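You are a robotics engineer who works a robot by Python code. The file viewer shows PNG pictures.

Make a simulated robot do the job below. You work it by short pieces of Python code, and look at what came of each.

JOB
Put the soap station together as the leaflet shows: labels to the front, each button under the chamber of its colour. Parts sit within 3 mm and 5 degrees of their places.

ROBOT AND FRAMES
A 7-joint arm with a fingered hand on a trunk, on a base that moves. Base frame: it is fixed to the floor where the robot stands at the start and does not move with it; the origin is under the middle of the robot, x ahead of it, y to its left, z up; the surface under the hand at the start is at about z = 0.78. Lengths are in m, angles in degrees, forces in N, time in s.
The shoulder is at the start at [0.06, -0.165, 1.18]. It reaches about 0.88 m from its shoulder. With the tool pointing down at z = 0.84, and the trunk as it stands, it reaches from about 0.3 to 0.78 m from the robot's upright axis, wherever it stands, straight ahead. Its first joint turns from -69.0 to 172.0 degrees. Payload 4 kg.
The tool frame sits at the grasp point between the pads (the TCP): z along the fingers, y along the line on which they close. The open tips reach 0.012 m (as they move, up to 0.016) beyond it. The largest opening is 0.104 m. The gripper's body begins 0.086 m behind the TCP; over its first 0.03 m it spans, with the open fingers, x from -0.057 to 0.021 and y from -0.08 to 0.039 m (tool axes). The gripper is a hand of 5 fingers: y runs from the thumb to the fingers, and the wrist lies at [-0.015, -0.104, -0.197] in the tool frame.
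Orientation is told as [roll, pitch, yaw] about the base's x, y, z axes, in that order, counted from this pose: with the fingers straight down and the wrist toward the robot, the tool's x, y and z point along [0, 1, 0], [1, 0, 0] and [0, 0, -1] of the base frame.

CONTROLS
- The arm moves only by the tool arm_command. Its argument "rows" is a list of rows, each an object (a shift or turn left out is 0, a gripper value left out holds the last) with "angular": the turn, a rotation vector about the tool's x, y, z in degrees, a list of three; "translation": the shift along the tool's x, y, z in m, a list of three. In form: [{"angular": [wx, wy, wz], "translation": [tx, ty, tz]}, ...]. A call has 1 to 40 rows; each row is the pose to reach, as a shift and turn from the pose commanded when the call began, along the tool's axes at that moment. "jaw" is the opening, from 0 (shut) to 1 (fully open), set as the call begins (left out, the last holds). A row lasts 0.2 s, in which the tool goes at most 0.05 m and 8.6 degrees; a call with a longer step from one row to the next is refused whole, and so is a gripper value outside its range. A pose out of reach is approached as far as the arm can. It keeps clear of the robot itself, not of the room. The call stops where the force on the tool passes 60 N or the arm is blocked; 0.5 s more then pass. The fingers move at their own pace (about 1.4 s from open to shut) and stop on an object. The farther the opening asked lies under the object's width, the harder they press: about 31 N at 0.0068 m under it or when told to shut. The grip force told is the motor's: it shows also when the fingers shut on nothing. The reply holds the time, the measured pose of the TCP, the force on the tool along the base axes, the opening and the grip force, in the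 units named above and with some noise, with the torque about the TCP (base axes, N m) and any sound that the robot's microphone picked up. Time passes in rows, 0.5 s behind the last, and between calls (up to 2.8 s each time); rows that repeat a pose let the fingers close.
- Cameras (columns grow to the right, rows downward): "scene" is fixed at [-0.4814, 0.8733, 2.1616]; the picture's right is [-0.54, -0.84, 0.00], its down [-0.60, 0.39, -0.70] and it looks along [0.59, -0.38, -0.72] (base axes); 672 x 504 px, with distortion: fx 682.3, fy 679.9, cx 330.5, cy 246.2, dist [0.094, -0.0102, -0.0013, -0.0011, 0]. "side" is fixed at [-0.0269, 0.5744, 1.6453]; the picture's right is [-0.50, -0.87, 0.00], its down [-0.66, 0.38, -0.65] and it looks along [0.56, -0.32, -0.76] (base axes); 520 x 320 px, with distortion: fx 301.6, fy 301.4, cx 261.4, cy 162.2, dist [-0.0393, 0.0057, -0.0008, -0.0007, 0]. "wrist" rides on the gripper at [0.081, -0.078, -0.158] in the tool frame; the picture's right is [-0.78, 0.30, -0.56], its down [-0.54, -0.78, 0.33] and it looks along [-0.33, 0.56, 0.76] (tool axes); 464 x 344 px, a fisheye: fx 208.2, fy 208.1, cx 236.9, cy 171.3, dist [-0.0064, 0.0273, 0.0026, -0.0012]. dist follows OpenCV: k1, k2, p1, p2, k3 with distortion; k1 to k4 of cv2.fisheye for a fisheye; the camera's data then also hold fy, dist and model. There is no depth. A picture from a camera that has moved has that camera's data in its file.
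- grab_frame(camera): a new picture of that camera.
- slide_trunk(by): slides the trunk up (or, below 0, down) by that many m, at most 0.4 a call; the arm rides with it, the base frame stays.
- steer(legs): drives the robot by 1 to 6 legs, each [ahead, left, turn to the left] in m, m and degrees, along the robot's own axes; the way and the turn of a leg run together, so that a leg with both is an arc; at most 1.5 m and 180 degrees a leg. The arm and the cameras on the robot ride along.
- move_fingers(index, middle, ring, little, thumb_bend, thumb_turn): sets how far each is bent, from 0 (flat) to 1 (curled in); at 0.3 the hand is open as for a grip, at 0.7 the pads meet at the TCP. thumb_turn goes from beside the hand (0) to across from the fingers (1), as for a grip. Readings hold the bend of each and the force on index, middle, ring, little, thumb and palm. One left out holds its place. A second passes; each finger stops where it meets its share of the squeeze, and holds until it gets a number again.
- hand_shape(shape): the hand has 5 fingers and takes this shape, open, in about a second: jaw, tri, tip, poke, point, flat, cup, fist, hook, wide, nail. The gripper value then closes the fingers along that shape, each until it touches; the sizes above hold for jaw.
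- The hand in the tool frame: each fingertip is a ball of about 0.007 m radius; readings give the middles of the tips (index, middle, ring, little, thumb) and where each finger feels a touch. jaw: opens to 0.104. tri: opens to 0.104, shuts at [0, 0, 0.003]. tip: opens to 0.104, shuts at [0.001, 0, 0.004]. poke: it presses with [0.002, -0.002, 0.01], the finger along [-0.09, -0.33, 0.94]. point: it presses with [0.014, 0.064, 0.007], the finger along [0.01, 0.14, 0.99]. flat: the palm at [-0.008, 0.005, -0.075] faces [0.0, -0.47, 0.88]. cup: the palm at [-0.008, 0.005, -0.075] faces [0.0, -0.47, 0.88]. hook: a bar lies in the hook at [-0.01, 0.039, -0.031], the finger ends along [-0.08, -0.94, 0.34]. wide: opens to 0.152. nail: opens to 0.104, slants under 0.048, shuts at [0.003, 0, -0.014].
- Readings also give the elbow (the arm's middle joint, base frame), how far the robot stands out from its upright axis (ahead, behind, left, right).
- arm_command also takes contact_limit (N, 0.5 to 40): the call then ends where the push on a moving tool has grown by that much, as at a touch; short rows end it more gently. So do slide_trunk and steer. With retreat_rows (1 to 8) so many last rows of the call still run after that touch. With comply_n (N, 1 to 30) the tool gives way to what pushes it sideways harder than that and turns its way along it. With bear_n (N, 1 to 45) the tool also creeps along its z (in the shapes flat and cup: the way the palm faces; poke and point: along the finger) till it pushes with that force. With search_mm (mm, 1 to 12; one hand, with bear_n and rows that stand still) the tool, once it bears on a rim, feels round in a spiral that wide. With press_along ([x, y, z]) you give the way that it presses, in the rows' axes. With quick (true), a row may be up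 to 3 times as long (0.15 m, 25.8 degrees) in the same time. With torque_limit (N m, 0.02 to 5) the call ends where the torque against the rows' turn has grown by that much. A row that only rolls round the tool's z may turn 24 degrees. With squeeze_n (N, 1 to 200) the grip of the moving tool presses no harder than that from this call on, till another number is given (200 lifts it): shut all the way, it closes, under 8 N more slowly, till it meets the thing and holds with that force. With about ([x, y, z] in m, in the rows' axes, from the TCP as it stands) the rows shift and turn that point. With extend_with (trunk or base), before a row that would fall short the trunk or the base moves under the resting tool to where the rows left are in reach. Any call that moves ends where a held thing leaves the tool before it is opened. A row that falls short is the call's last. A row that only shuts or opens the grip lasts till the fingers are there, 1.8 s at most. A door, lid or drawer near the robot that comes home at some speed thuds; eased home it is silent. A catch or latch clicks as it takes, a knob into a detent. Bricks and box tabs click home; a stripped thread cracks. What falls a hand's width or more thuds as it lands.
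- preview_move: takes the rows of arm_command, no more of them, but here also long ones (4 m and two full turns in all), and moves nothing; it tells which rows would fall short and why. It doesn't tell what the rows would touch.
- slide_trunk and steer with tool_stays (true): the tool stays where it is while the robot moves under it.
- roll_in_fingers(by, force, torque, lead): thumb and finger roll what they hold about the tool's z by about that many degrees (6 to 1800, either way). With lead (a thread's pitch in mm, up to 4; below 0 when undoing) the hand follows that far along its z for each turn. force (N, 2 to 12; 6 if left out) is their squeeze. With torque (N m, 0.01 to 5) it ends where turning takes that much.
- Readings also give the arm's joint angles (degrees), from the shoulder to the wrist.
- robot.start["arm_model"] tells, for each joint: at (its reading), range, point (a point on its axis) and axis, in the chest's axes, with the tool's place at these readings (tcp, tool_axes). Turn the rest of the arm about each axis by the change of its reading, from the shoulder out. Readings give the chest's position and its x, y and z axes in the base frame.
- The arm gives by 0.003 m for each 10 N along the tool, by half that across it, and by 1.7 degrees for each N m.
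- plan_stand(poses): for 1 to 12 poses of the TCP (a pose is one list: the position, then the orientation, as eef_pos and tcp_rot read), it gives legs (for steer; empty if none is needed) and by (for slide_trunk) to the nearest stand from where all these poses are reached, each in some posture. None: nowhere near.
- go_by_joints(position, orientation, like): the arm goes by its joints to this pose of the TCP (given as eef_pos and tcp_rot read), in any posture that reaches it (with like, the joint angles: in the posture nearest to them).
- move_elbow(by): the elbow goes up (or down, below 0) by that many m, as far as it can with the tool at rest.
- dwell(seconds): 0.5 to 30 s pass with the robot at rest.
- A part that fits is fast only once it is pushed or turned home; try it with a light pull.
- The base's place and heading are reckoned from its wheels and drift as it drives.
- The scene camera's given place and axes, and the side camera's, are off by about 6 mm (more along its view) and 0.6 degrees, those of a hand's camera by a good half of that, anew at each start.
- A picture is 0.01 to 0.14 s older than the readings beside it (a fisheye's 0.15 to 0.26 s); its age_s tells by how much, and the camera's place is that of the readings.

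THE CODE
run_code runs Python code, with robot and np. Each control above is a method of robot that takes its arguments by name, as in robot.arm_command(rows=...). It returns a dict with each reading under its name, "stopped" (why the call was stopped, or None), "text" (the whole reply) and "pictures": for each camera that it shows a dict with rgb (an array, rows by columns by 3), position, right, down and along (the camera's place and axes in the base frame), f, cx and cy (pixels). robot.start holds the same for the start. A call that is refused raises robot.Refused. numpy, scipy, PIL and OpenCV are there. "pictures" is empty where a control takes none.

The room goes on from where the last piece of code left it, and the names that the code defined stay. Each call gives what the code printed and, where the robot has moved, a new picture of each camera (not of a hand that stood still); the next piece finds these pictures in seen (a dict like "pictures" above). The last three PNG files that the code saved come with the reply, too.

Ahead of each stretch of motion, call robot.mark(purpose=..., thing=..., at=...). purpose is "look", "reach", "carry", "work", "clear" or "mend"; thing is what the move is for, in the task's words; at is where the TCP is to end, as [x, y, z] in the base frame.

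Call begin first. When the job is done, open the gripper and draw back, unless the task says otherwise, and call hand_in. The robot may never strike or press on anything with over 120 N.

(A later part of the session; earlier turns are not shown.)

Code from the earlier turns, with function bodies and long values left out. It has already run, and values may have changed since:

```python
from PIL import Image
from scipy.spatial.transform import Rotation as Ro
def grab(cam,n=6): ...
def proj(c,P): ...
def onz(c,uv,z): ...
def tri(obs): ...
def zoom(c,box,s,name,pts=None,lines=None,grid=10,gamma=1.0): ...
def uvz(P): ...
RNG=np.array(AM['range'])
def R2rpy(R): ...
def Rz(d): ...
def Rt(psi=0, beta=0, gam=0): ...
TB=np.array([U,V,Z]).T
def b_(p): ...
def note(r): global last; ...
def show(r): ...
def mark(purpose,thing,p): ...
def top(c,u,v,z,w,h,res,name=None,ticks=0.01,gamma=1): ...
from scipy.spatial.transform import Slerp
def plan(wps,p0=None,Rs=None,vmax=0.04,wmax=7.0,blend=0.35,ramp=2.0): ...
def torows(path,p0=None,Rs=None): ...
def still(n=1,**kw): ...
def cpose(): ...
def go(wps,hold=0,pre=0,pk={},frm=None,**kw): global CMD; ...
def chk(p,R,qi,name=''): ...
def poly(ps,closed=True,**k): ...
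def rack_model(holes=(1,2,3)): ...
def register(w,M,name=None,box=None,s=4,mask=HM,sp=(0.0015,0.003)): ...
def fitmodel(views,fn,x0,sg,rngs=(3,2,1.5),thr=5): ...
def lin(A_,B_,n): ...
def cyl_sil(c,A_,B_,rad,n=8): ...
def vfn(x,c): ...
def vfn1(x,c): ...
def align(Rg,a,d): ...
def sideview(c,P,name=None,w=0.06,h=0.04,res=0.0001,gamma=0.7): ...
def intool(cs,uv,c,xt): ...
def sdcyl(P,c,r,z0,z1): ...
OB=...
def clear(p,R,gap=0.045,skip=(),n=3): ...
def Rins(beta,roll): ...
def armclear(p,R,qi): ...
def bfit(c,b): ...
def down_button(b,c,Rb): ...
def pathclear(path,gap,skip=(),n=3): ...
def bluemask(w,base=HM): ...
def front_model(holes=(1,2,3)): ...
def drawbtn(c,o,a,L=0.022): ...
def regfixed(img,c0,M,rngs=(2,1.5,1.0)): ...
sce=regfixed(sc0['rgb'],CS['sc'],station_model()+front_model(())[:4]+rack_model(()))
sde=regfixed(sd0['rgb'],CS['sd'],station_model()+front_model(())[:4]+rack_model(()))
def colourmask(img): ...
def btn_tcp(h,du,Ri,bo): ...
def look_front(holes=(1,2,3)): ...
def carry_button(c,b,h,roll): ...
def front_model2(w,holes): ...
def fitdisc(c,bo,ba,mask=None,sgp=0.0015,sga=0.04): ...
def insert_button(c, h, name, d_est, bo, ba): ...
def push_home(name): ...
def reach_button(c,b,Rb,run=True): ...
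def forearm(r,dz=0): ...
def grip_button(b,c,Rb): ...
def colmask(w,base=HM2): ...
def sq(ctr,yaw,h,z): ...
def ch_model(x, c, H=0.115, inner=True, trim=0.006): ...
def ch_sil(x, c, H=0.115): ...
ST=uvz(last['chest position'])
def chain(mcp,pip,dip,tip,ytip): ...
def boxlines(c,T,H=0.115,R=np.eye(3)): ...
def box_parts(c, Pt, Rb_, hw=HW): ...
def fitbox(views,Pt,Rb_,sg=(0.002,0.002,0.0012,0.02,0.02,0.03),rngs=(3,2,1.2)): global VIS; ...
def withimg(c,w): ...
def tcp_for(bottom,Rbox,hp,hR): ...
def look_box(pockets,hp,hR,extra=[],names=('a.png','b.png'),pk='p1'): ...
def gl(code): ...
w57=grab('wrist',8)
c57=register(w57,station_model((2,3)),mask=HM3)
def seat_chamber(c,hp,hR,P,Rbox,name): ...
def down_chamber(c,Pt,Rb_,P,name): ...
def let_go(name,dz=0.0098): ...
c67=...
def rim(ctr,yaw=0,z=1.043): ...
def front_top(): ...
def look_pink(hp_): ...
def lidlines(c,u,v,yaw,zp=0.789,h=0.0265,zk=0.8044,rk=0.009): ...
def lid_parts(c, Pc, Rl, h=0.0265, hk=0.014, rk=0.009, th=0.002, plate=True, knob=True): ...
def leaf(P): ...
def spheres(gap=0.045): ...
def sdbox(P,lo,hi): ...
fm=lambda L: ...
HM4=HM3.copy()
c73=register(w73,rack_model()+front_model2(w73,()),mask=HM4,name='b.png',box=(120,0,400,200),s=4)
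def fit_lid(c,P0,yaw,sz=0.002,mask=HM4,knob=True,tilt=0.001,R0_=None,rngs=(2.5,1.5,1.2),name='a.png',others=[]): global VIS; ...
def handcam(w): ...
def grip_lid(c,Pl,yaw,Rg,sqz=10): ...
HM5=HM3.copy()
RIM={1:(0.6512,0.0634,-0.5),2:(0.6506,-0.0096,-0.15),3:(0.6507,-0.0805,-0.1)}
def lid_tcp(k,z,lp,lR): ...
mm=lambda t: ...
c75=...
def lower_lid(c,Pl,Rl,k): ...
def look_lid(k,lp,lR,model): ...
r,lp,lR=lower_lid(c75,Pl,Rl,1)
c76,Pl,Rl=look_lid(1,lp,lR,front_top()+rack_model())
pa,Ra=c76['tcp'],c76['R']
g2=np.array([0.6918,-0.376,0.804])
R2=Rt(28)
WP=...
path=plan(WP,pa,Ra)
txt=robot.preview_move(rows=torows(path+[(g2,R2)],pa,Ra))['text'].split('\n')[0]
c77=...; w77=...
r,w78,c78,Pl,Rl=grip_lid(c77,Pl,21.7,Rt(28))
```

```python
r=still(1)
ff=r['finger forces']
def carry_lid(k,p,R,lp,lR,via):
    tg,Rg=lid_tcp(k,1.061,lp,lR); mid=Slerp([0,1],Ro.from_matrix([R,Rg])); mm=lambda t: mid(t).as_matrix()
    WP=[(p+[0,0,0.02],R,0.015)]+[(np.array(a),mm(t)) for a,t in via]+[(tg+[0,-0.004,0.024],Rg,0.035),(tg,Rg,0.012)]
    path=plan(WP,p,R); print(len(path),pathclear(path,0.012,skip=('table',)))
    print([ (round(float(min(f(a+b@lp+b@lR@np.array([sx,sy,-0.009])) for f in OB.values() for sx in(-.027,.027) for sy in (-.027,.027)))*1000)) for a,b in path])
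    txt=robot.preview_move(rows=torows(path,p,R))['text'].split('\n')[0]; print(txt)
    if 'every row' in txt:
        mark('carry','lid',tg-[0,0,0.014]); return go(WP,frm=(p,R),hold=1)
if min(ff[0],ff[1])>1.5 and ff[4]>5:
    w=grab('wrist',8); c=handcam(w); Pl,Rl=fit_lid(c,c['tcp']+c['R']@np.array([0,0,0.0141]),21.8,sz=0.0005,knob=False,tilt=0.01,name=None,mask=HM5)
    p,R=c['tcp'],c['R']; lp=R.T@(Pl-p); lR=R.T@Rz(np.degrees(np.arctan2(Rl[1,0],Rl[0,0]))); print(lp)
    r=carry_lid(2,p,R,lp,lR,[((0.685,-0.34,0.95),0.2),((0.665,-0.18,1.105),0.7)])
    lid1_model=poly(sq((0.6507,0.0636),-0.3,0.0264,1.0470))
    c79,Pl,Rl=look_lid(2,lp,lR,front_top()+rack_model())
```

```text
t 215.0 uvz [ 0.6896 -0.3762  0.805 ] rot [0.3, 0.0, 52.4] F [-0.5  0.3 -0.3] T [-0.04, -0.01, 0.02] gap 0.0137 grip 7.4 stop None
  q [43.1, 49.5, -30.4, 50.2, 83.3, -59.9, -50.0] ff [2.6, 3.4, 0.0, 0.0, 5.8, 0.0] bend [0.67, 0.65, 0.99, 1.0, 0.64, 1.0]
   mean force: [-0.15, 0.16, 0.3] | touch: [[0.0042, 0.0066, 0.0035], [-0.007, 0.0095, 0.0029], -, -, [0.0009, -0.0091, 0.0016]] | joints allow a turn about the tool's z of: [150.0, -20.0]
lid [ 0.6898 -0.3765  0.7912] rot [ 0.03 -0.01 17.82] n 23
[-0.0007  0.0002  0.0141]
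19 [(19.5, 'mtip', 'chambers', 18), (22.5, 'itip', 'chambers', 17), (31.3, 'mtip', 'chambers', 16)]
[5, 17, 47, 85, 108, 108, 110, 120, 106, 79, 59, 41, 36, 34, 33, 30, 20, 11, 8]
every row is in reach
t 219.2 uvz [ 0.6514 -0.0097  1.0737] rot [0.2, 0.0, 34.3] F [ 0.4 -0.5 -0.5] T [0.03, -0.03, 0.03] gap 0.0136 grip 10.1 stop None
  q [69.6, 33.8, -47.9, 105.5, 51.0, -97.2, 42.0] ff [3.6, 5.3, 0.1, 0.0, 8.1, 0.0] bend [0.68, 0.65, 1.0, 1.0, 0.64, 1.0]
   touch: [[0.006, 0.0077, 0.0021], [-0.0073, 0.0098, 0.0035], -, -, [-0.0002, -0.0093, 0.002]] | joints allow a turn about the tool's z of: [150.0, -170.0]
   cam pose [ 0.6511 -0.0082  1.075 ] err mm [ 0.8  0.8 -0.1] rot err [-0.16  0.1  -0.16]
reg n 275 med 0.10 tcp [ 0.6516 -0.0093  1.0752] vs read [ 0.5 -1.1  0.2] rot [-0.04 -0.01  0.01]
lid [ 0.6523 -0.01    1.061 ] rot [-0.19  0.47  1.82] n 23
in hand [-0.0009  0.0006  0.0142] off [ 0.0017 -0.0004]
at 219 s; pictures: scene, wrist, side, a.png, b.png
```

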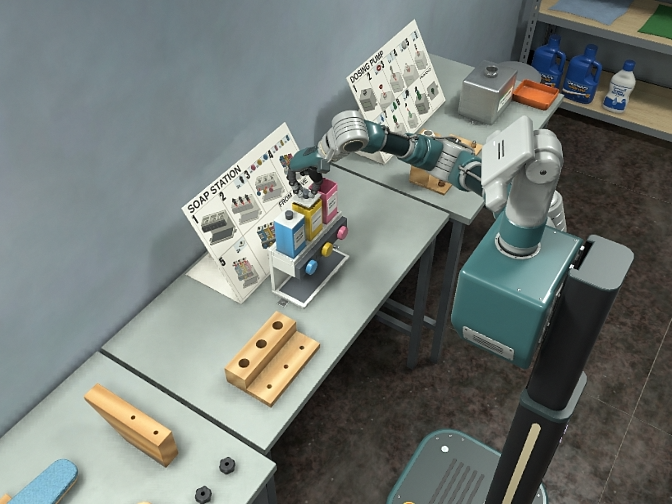

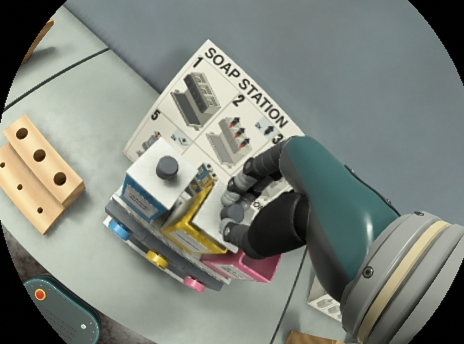

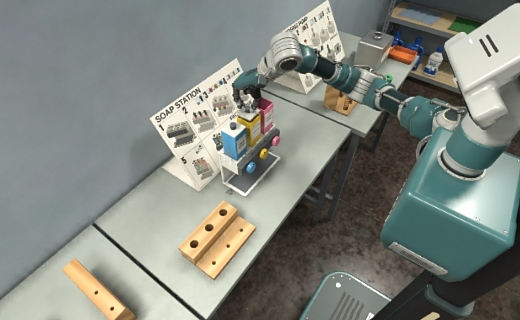

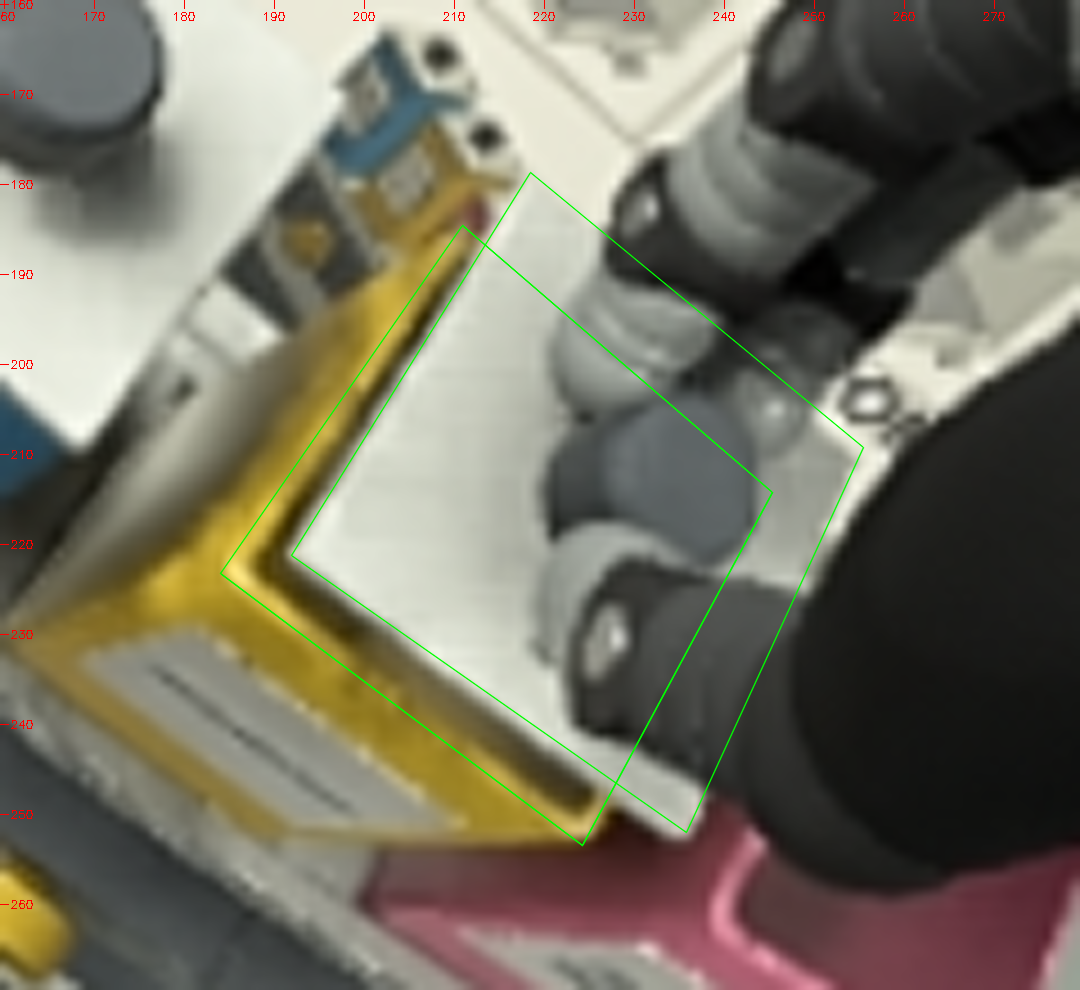

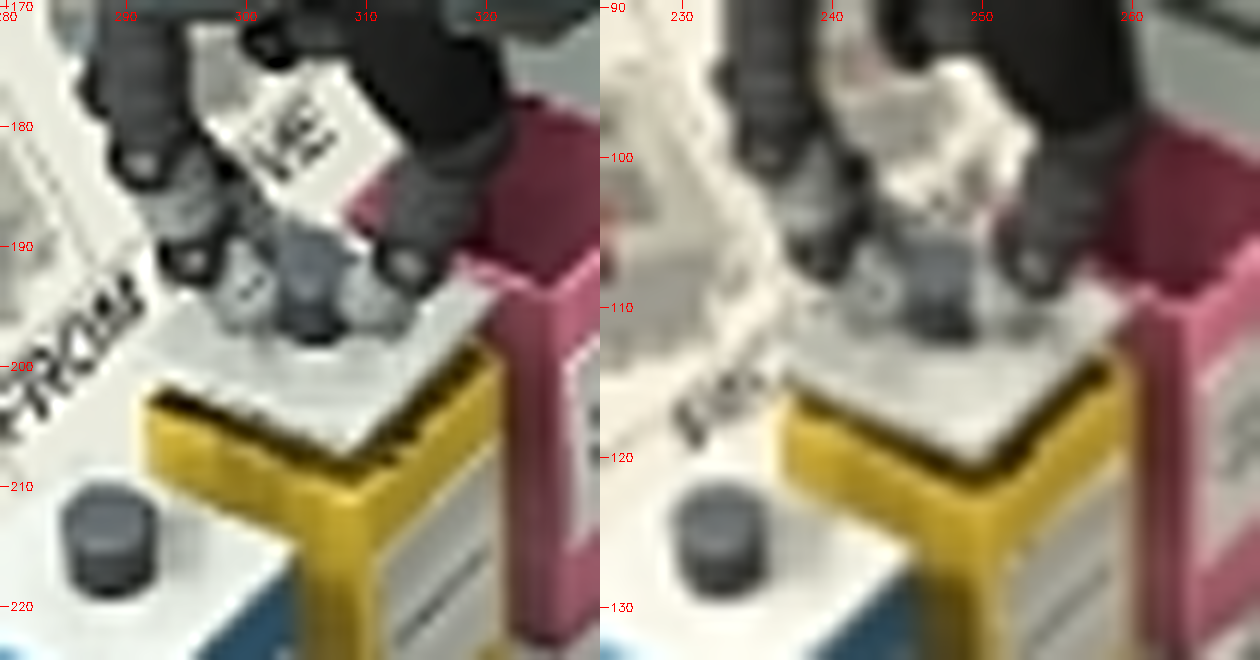

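```python
Pl_adj=Pl+[-0.0004,0,0]
r,lp,lR=lower_lid(c79,Pl_adj,Rl,2)
c80,Pl,Rl=look_lid(2,lp,lR,front_top()+rack_model())
```

```text
t 221.2 uvz [ 0.6493 -0.007   1.063 ] rot [0.3, 0.1, 32.6] F [-0.3  0.1  2.3] T [0.0, -0.03, 0.04] gap 0.0136 grip 10.1 stop stopped in row 7: the force on the tool changed by as much as was asked; the commanded pose now lies on the row's line, as far along as the tool got
  q [68.3, 33.7, -48.5, 106.3, 49.2, -97.2, 44.2] ff [3.1, 5.9, 0.1, 0.0, 8.2, 0.0] bend [0.68, 0.66, 1.0, 1.0, 0.64, 1.0]
   touch: [[0.0048, 0.0068, 0.0032], [-0.0069, 0.0093, 0.0033], -, -, [-0.0011, -0.0098, 0.0029]] | joints allow a turn about the tool's z of: [150.0, -180.0] | heard: snap | stopped in row 7: the force on the tool changed by as much as was asked; the commanded pose now lies on the row's line, as far along as the tool got
   cam pose [ 0.6498 -0.008   1.065 ] err mm [-0.5  0.9  7.7] rot err [ 0.07 -0.1   0.28]
reg n 261 med 0.11 tcp [ 0.6506 -0.0074  1.0633] vs read [ 0.8  0.6 -1.6] rot [-0.02 -0.04  0.04]
lid [ 0.6518 -0.0087  1.0491] rot [ 0.16 -0.03 -0.42] n 23
in hand [-0.0015  0.001   0.0142] off [0.0012 0.0009]
at 221 s; pictures: scene, wrist, side, a.png, b.png
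```

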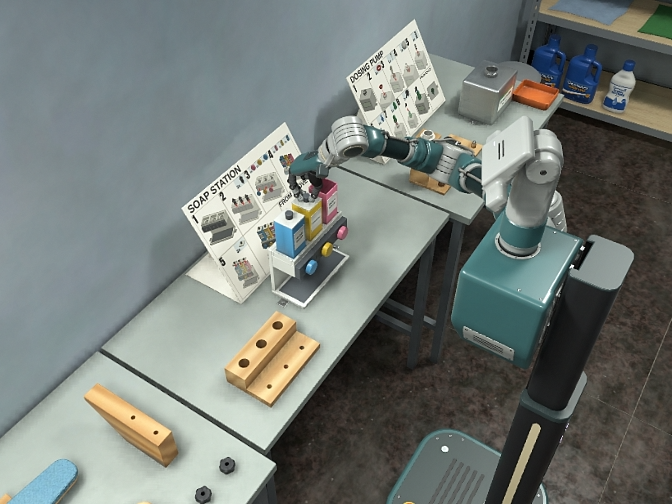

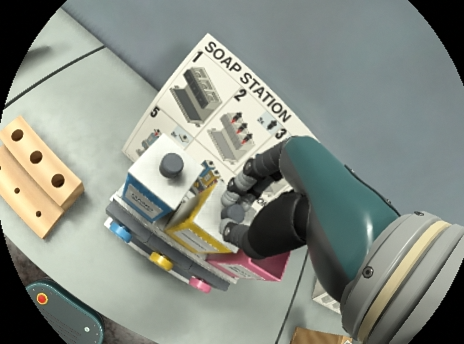

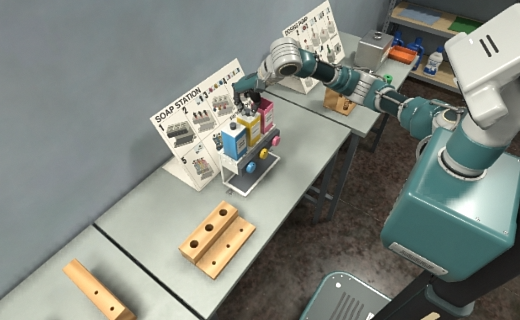

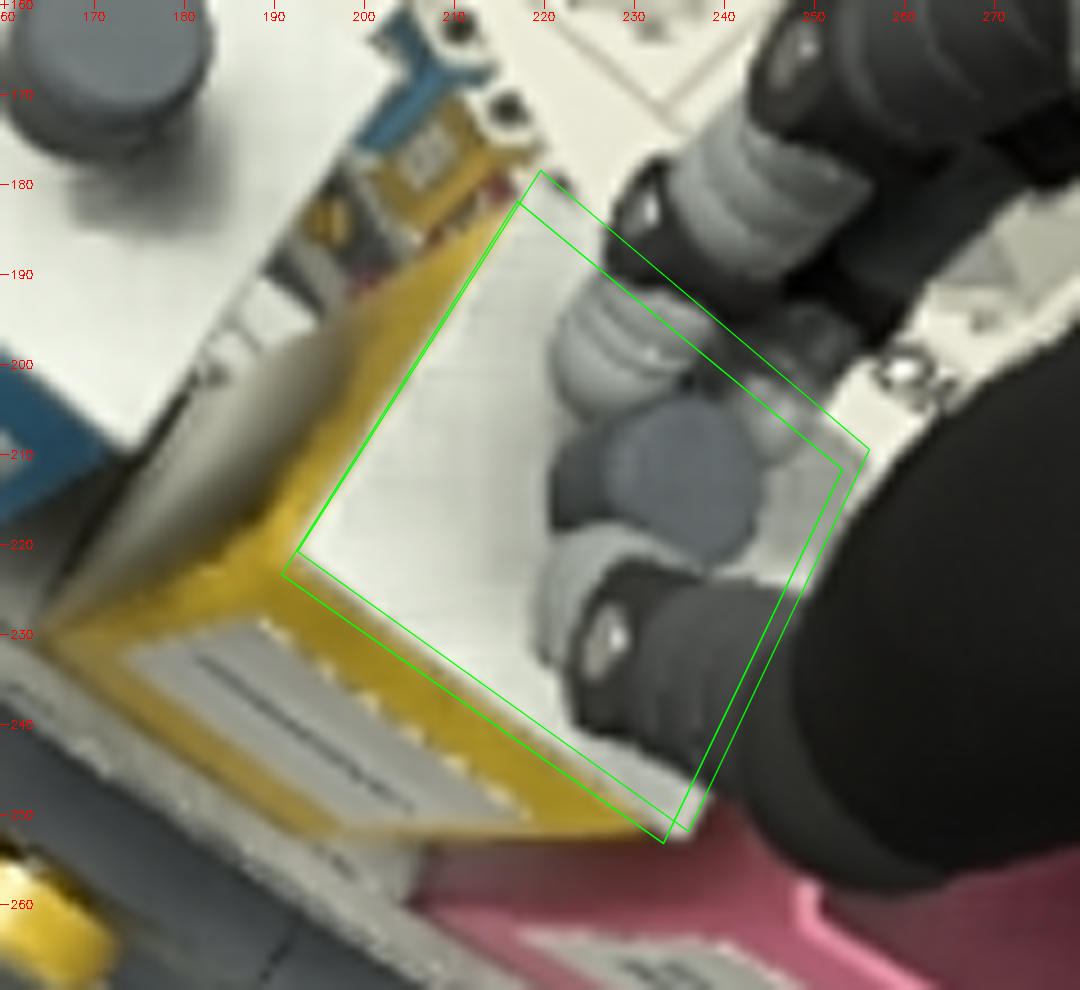

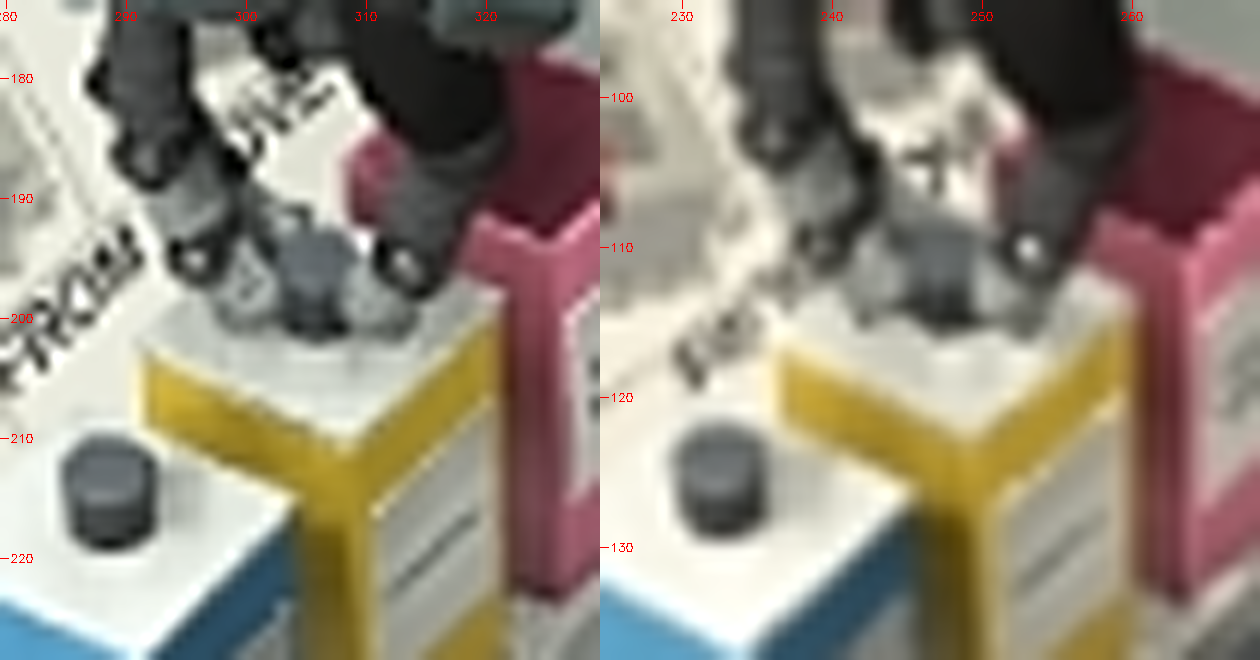

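```python
zoom(w77,(120,0,340,160),5,'a.png',gamma=0.7)
zoom(w57,(220,80,440,344),4,'b.png',gamma=0.9)
top(c77,0.85,-0.30,0.7808,0.3,0.3,0.0004,'c.png',ticks=0.02,gamma=0.7)
VIS={}
x,pp=fitmodel([(c77,None),(c78,None),(c57,None)],lambda x,c:lid_parts(c,x[:3],Rz(x[3]),0.0264,0.015,0.0087,0.0015),[0.846,-0.305,0.7905,3],[0.003,0.003,0.001,3],rngs=(2.5,1.5,1.2)); print(x)
```

```text
[ 0.8462 -0.3049  0.7908  3.2787]
at 221 s; pictures: a.png, b.png, c.png
```

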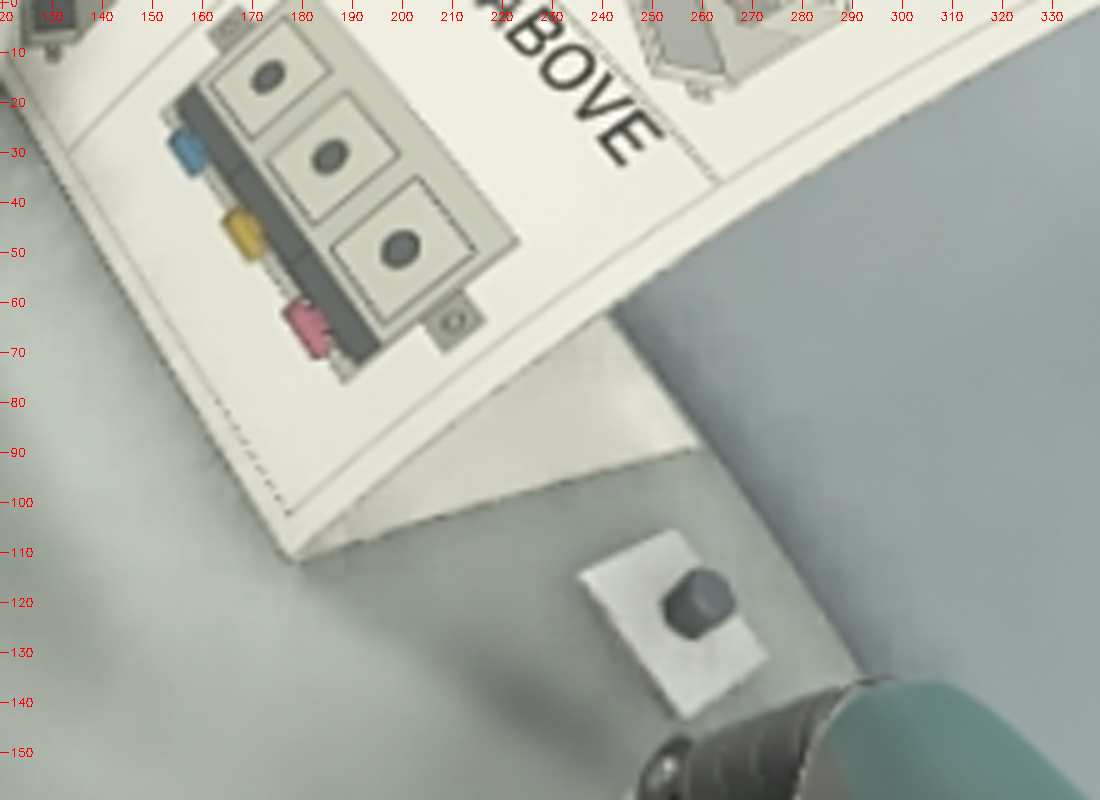

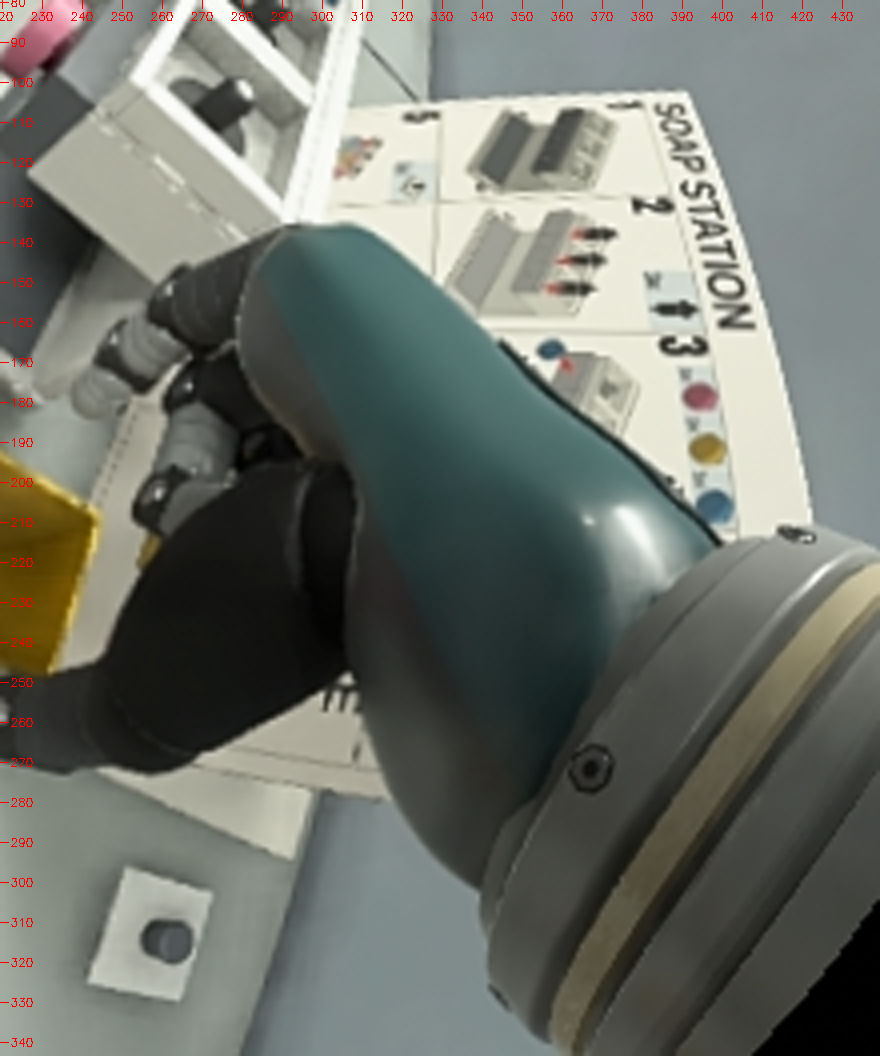

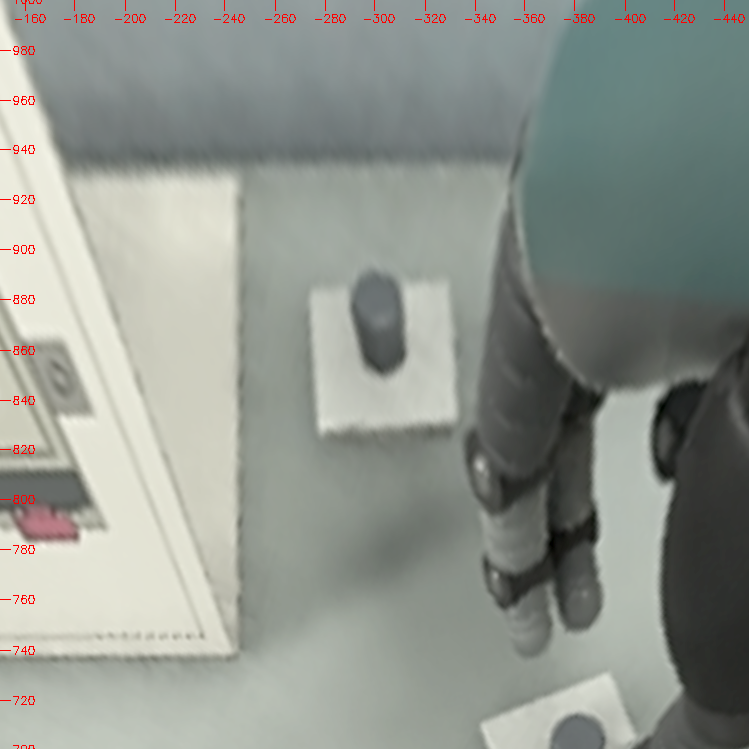

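```python
print(ST, last['chest position'])
ST0=ST.copy()
for d in [(0.08,-0.05),(0.10,-0.06),(0.10,-0.10),(0.12,-0.06)]:
    ST=ST0+[d[0],d[1],0.01]; print(d)
    qq=np.array([44.7,51.4,-30.9,53.4,82.6,-61.6,-46.9])
    for psi in (10,20): q3=chk([0.8462,-0.3049,0.804],Rt(psi),qq,'lid3 %d'%psi)
    chk([0.651,-0.0805,1.062],Rt(15),np.array(last['joint angles']),'place')
    chk([0.651,-0.085,1.10],Rt(15),np.array(last['joint angles']),'above')
ST=ST0
print(RNG)
P,res=tri([(c73,(38,171)),(c67,(46,144)),(c75,(45,299))]); print(uvz(P),res)
print(uvz(onz(c73,np.array([[74.,200],[73,230]]),uvz(P)[2]-0.03)))
def pose_b(p,R):
    return list(b_(p))+list(R2rpy(TB@R))
try:
    r=robot.plan_stand(poses=[[float(x) for x in pose_b([0.8462,-0.3049,0.804],Rt(15))],[float(x) for x in pose_b([0.651,-0.0805,1.1],Rt(12))]]); print(r['text'] if isinstance(r,dict) else r)
except Exception as e: print(e)
```

```text
[0.0678 0.0662 1.1904] [0.0358, 0.0922, 1.1911]
(0.08, -0.05)
lid3 10    [ 50.  37. -41.  53.  58. -50.  -9.] err 0.0000 margin 51 elbow [ 0.427 -0.341  1.032] wrist [ 0.746 -0.338  1.001] cam [ 0.755 -0.238  0.962]
lid3 20    [ 51.  35. -38.  47.  67. -52. -27.] err 0.0000 margin 45 elbow [ 0.435 -0.333  1.035] wrist [ 0.753 -0.355  1.001] cam [ 0.745 -0.255  0.962]
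place      [ 89.  54. -78. 122.  66. -78.  54.] err 0.0000 margin 22 elbow [ 0.421 -0.408  1.203] wrist [ 0.554 -0.122  1.259] cam [ 0.554 -0.022  1.22 ]
above      [ 96.  54. -79. 120.  72. -79.  53.] err 0.0000 margin 24 elbow [ 0.418 -0.409  1.23 ] wrist [ 0.554 -0.127  1.297] cam [ 0.554 -0.027  1.258]
(0.1, -0.06)
lid3 10    [ 46.  40. -42.  62.  56. -51.  -3.] err 0.0000 margin 60 elbow [ 0.428 -0.366  1.027] wrist [ 0.746 -0.338  1.001] cam [ 0.755 -0.238  0.962]
lid3 20    [ 47.  39. -40.  57.  65. -52. -20.] err 0.0000 margin 55 elbow [ 0.434 -0.361  1.028] wrist [ 0.753 -0.355  1.001] cam [ 0.745 -0.255  0.962]
place      [ 91.  54. -80. 126.  66. -78.  59.] err 0.0000 margin 18 elbow [ 0.441 -0.418  1.21 ] wrist [ 0.554 -0.122  1.259] cam [ 0.554 -0.022  1.22 ]
above      [ 98.  54. -81. 124.  72. -79.  57.] err 0.0000 margin 20 elbow [ 0.437 -0.419  1.237] wrist [ 0.554 -0.127  1.297] cam [ 0.554 -0.027  1.258]
(0.1, -0.1)
lid3 10    [ 46.  39. -44.  66.  52. -52.   5.] err 0.0000 margin 62 elbow [ 0.432 -0.398  1.021] wrist [ 0.746 -0.338  1.001] cam [ 0.755 -0.238  0.962]
lid3 20    [ 47.  38. -42.  62.  61. -52. -13.] err 0.0000 margin 60 elbow [ 0.436 -0.395  1.023] wrist [ 0.753 -0.355  1.001] cam [ 0.745 -0.255  0.962]
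place      [ 95.  47. -84. 125.  65. -79.  65.] err 0.0000 margin 19 elbow [ 0.47  -0.43   1.225] wrist [ 0.554 -0.122  1.259] cam [ 0.554 -0.022  1.22 ]
above      [102.  47. -85. 123.  72. -80.  63.] err 0.0000 margin 21 elbow [ 0.465 -0.431  1.253] wrist [ 0.554 -0.127  1.297] cam [ 0.554 -0.027  1.258]
(0.12, -0.06)
lid3 10    [ 43.  44. -42.  68.  56. -51.   1.] err 0.0000 margin 64 elbow [ 0.429 -0.381  1.025] wrist [ 0.746 -0.338  1.001] cam [ 0.755 -0.238  0.962]
lid3 20    [ 44.  43. -40.  64.  65. -52. -17.] err 0.0000 margin 62 elbow [ 0.434 -0.377  1.025] wrist [ 0.753 -0.355  1.001] cam [ 0.745 -0.255  0.962]
place      [ 92.  55. -80. 130.  66. -79.  61.] err 0.0000 margin 14 elbow [ 0.455 -0.423  1.213] wrist [ 0.554 -0.122  1.259] cam [ 0.554 -0.022  1.22 ]
above      [100.  55. -81. 128.  73. -80.  59.] err 0.0000 margin 16 elbow [ 0.45  -0.424  1.24 ] wrist [ 0.554 -0.127  1.297] cam [ 0.554 -0.027  1.258]
[[ -66.  170.]
 [ -23.  147.]
 [-147.  147.]
 [   2.  144.]
 [-164.  164.]
 [-115.  115.]
 [-172.  172.]]
[0.1907 0.1847 0.2434] [array([ 0.3, -0.1]), array([-0.5, -0.1]), array([ 0.3, -0.1])]
[[ 0.3094  0.072   0.2134]
 [ 0.2877 -0.0294  0.2134]]
legs: [[0.15, -0.15, 0.0]]
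by: 0.0
at 221 s; pictures: scene, wrist, side
```

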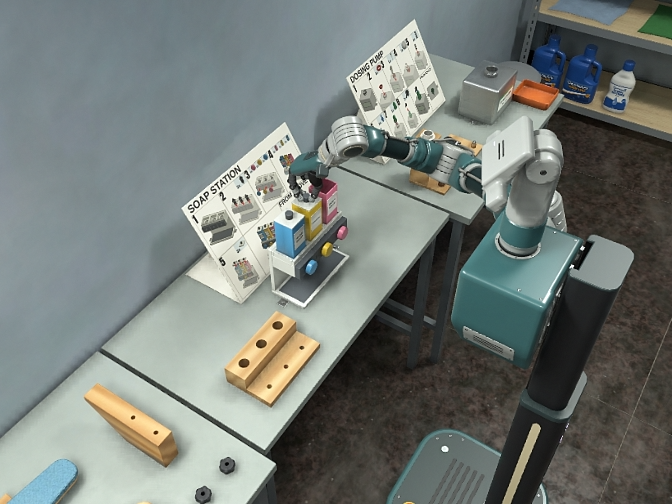

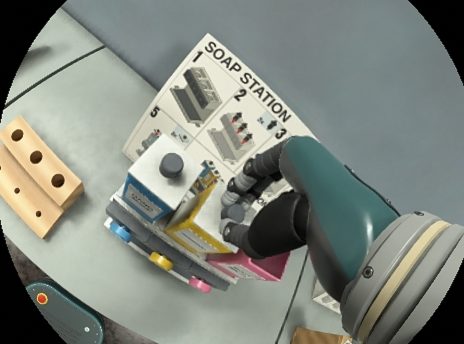

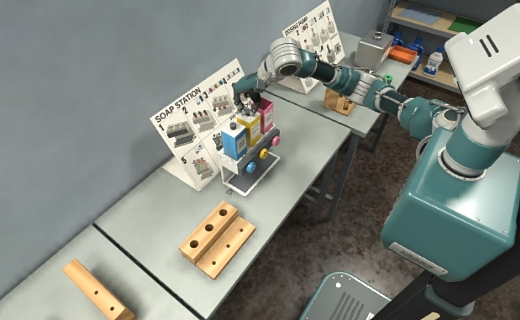

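```python
def leaf(P):
    a=np.array([0.738,0.7808]); b=np.array([0.865,1.08]); q=np.array([P[0],P[2]]); t=np.clip((q-a)@(b-a)/((b-a)@(b-a)),0,1); d=np.linalg.norm(q-a-t*(b-a))
    n=np.array([-(b-a)[1],(b-a)[0]])
    if (q-a)@n<0 and P[2]<1.08: d=0
    return np.hypot(d,max(0,-0.246-P[1],P[1]-0.18))
OB['leaflet']=leaf; OB['wall']=lambda P:0.935-P[0]
OB['lid2']=lambda P:sdbox(P,(0.642,-0.019,1.04),(0.660,0.0,1.064))
pa,Ra=c80['tcp'],c80['R']; R3=Rt(16); g3=np.array([0.8462,-0.3049,0.8042])
WP=[(pa+[0,0,0.015],Ra,0.012),(pa+[0,-0.008,0.04],Ra,0.03),(np.array([0.645,-0.13,1.095]),Rt(12)),(np.array([0.64,-0.235,1.04]),R3)]
path=plan(WP,pa,Ra); print(len(path),pathclear(path[3:],0.04,skip=('table',)))
txt=robot.preview_move(rows=torows(path,pa,Ra))['text'].split('\n')[0]; print(txt)
if 'every row' in txt:
    mark('reach','lid',g3)
    r=go(WP,frm=(pa,Ra),pre=2,jaw=0.36)
    r=note(robot.steer(legs=[[0.09,-0.08,0]])); show(r); print(r['robot x, y, heading'],r['chest position'])
    print(cpose())
    w81=grab('wrist',8); c81=handcam(w81)
    VIS={}
    x,pp=fitmodel([(c81,HM4)],lambda x,c:lid_parts(c,x[:3],Rz(x[3]),0.0264,0.015,0.0087,0.0015),[0.8462,-0.3049,0.7906,3.2],[0.006,0.006,0.001,3],rngs=(4,2,1.2)); print(x)
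    zoom(w81,(60,20,340,300),4,'a.png',gamma=0.8,pts=pp[0],lines=[proj(c81,np.array(sq(RIM[3],0,0.0262,1.0437)*2)@TB.T),proj(c81,np.array([[0.738+0.127*t,-0.245,0.7808+0.3*t] for t in np.linspace(0,1,10)])@TB.T)])
    sc=grab('scene',10); sd=grab('side',10)
    Image.fromarray(np.hstack([zoom(sc,(270,165,350,265),7,None),zoom(sd,(215,92,285,162),10,None)])).save('b.png')
```

```text
10 [(37.7, 'itip', 'lid2', 0), (40.2, 'itip', 'chambers', 2), (42.4, 'itip', 'chambers', 1)]
every row is in reach
t 225.2 uvz [ 0.6365 -0.2354  1.0391] rot [-0.1, -0.2, 39.8] F [0.4 0.6 1.1] T [-0.02, -0.01, -0.02] gap 0.0384 grip 0.0 stop None
  q [53.2, 62.7, -33.0, 101.1, 69.9, -78.8, 10.8] ff [0.0, 0.1, 0.0, 0.0, 0.0, 0.0] bend [0.56, 0.56, 0.95, 0.96, 0.55, 1.0]
   joints allow a turn about the tool's z of: [180.0, -160.0]
   cam pose [ 0.638  -0.2348  1.0396] err mm [-2.   0.2 -0.4] rot err [-0.03 -0.18 -0.34]
t 227.1 uvz [ 0.7293 -0.313   1.0415] rot [-0.1, -0.1, 40.2] F [-0.4 -0.1  0.2] T [-0.01, -0.02, 0.04] gap 0.0384 grip 0.0 stop None
  q [53.2, 62.7, -33.0, 101.2, 69.9, -78.9, 10.9] ff [0.0, 0.0, 0.1, 0.0, 0.1, 0.1] bend [0.56, 0.56, 0.95, 0.96, 0.55, 1.0]
[0.1464, 0.0574, 24.7] [0.1519, 0.0543, 1.1929]
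(array([ 0.7295, -0.3129,  1.0405]), array([[-0.2723,  0.9622,  0.0022],
       [ 0.9622,  0.2723,  0.0007],
       [ 0.0001,  0.0023, -1.    ]]))
[ 0.8493 -0.3018  0.7911  3.6258]
at 227 s; pictures: scene, wrist, side, a.png, b.png
```

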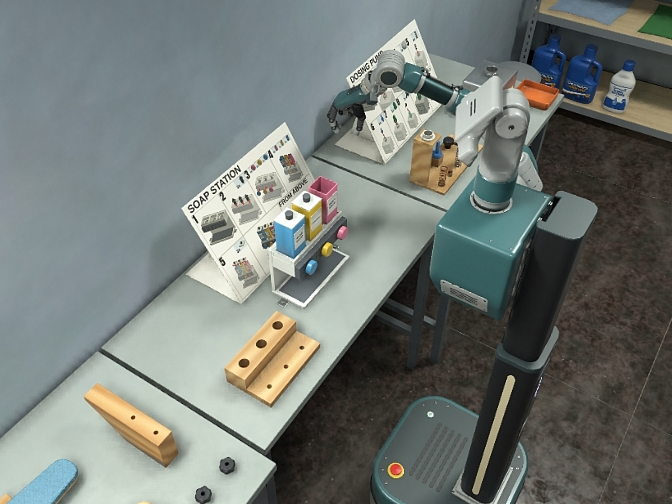

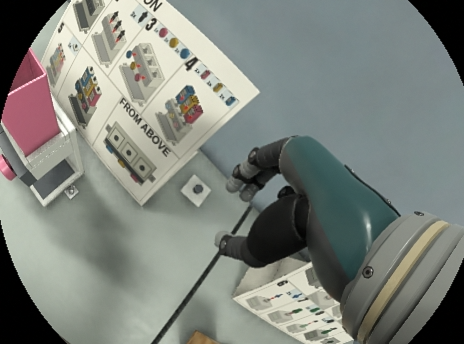

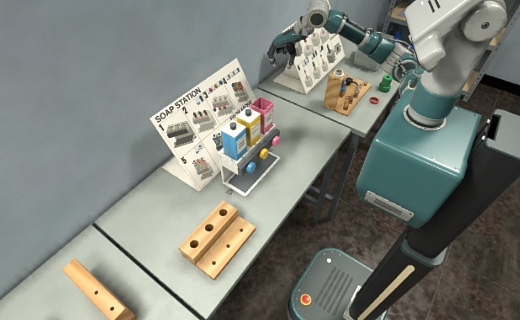

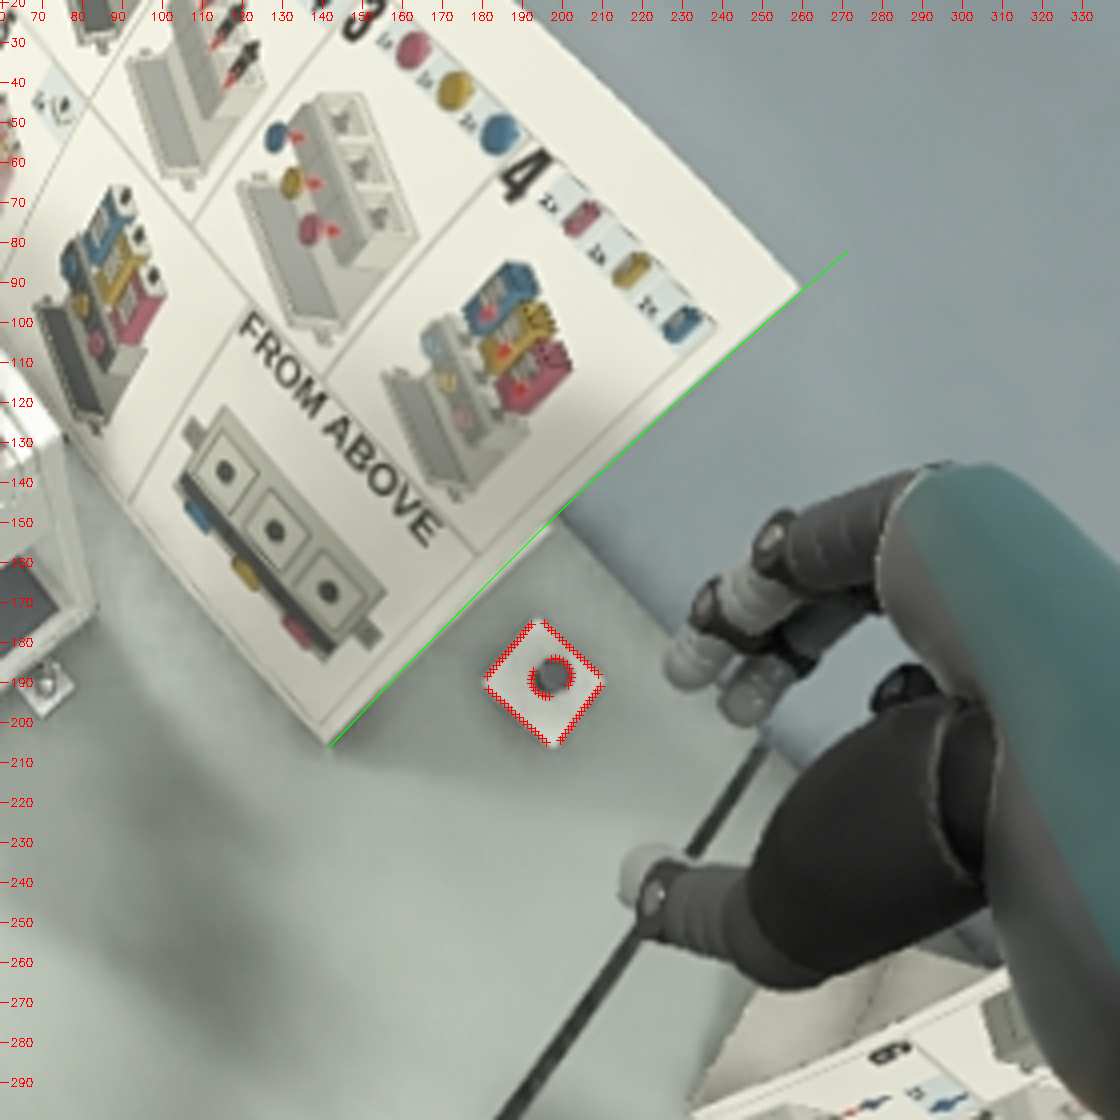

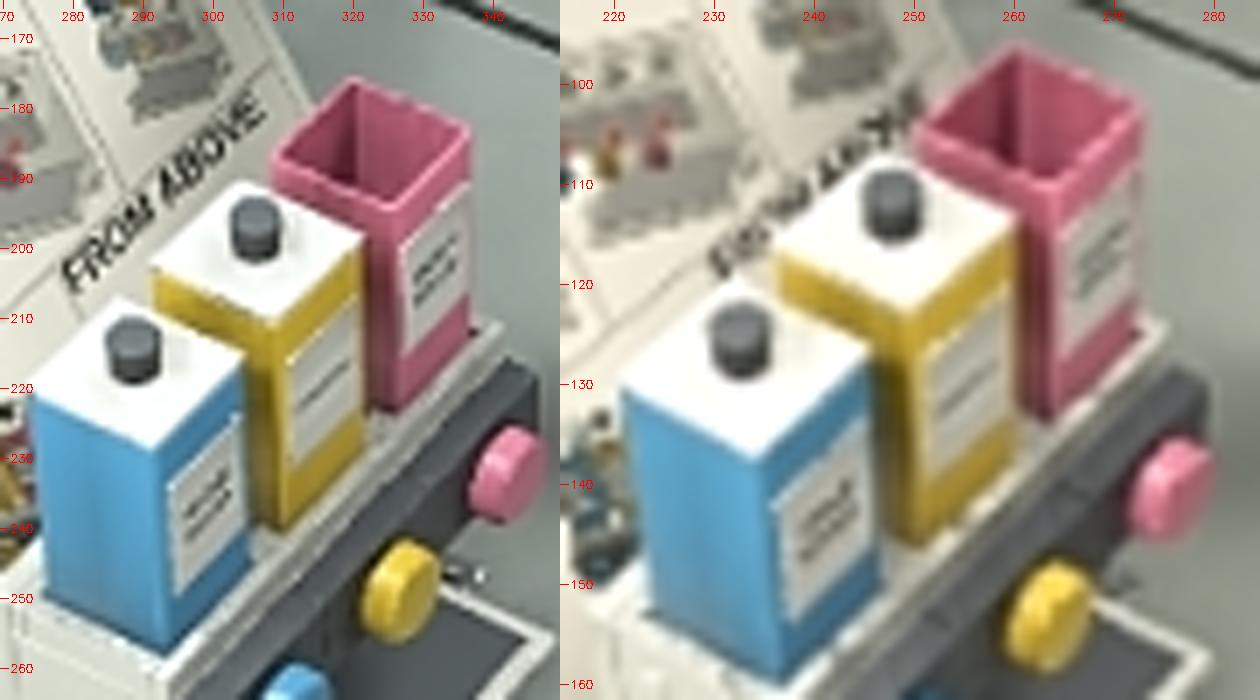

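```python
DR=np.array([0.003,0.003,0])   # reckoned minus true, after the drive
g3=np.array([0.8493,-0.3018,0.8045]); R3=Rt(17)
WP=[(np.array([0.80,-0.312,0.935]),R3),(g3+[-0.002,-0.002,0.07],R3),(g3+[0,0,0.028],R3,0.02)]
p,R=cpose(); path=plan(WP,p,R); print(len(path),pathclear([(a-DR,b) for a,b in path+[(g3,R3)]],0.04,skip=('table',),n=4))
txt=robot.preview_move(rows=torows(path+[(g3,R3)],p,R))['text'].split('\n')[0]; print(txt)
if 'every row' in txt:
    mark('reach','lid',g3)
    r=go(WP,hold=1)
    w82=grab('wrist',8); c82=handcam(w82)
    Pl,Rl=fit_lid(c82,[0.8493,-0.3018,0.7906],3.5,rngs=(3.5,2,1.2)); print(Pl-c82['tcp'])
```

```text
10 [(25.4, 'imcp', 'leaflet', 9), (25.4, 'imcp', 'leaflet', 10), (25.6, 'imcp', 'leaflet', 8), (26.2, 'imcp', 'leaflet', 7)]
every row is in reach
t 229.5 uvz [ 0.8499 -0.3046  0.8322] rot [-0.3, 0.1, 41.3] F [ 0.2  0.7 -0.5] T [-0.03, 0.0, 0.01] gap 0.0384 grip 0.0 stop None
  q [49.2, 40.2, -40.7, 63.9, 59.2, -56.0, -8.6] ff [0.1, 0.0, 0.0, 0.0, 0.0, 0.1] bend [0.56, 0.56, 0.95, 0.96, 0.55, 1.0]
   joints allow a turn about the tool's z of: [120.0, -40.0]
   cam pose [ 0.8509 -0.3041  0.8324] err mm [ 1.6 -2.3 -0.1] rot err [-0.31  0.05 -0.12]
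lid [ 0.8507 -0.3038  0.7912] rot [-0.    0.01  3.33] n 69
[-0.0002  0.0003 -0.0413]
at 230 s; pictures: scene, wrist, side, a.png
```

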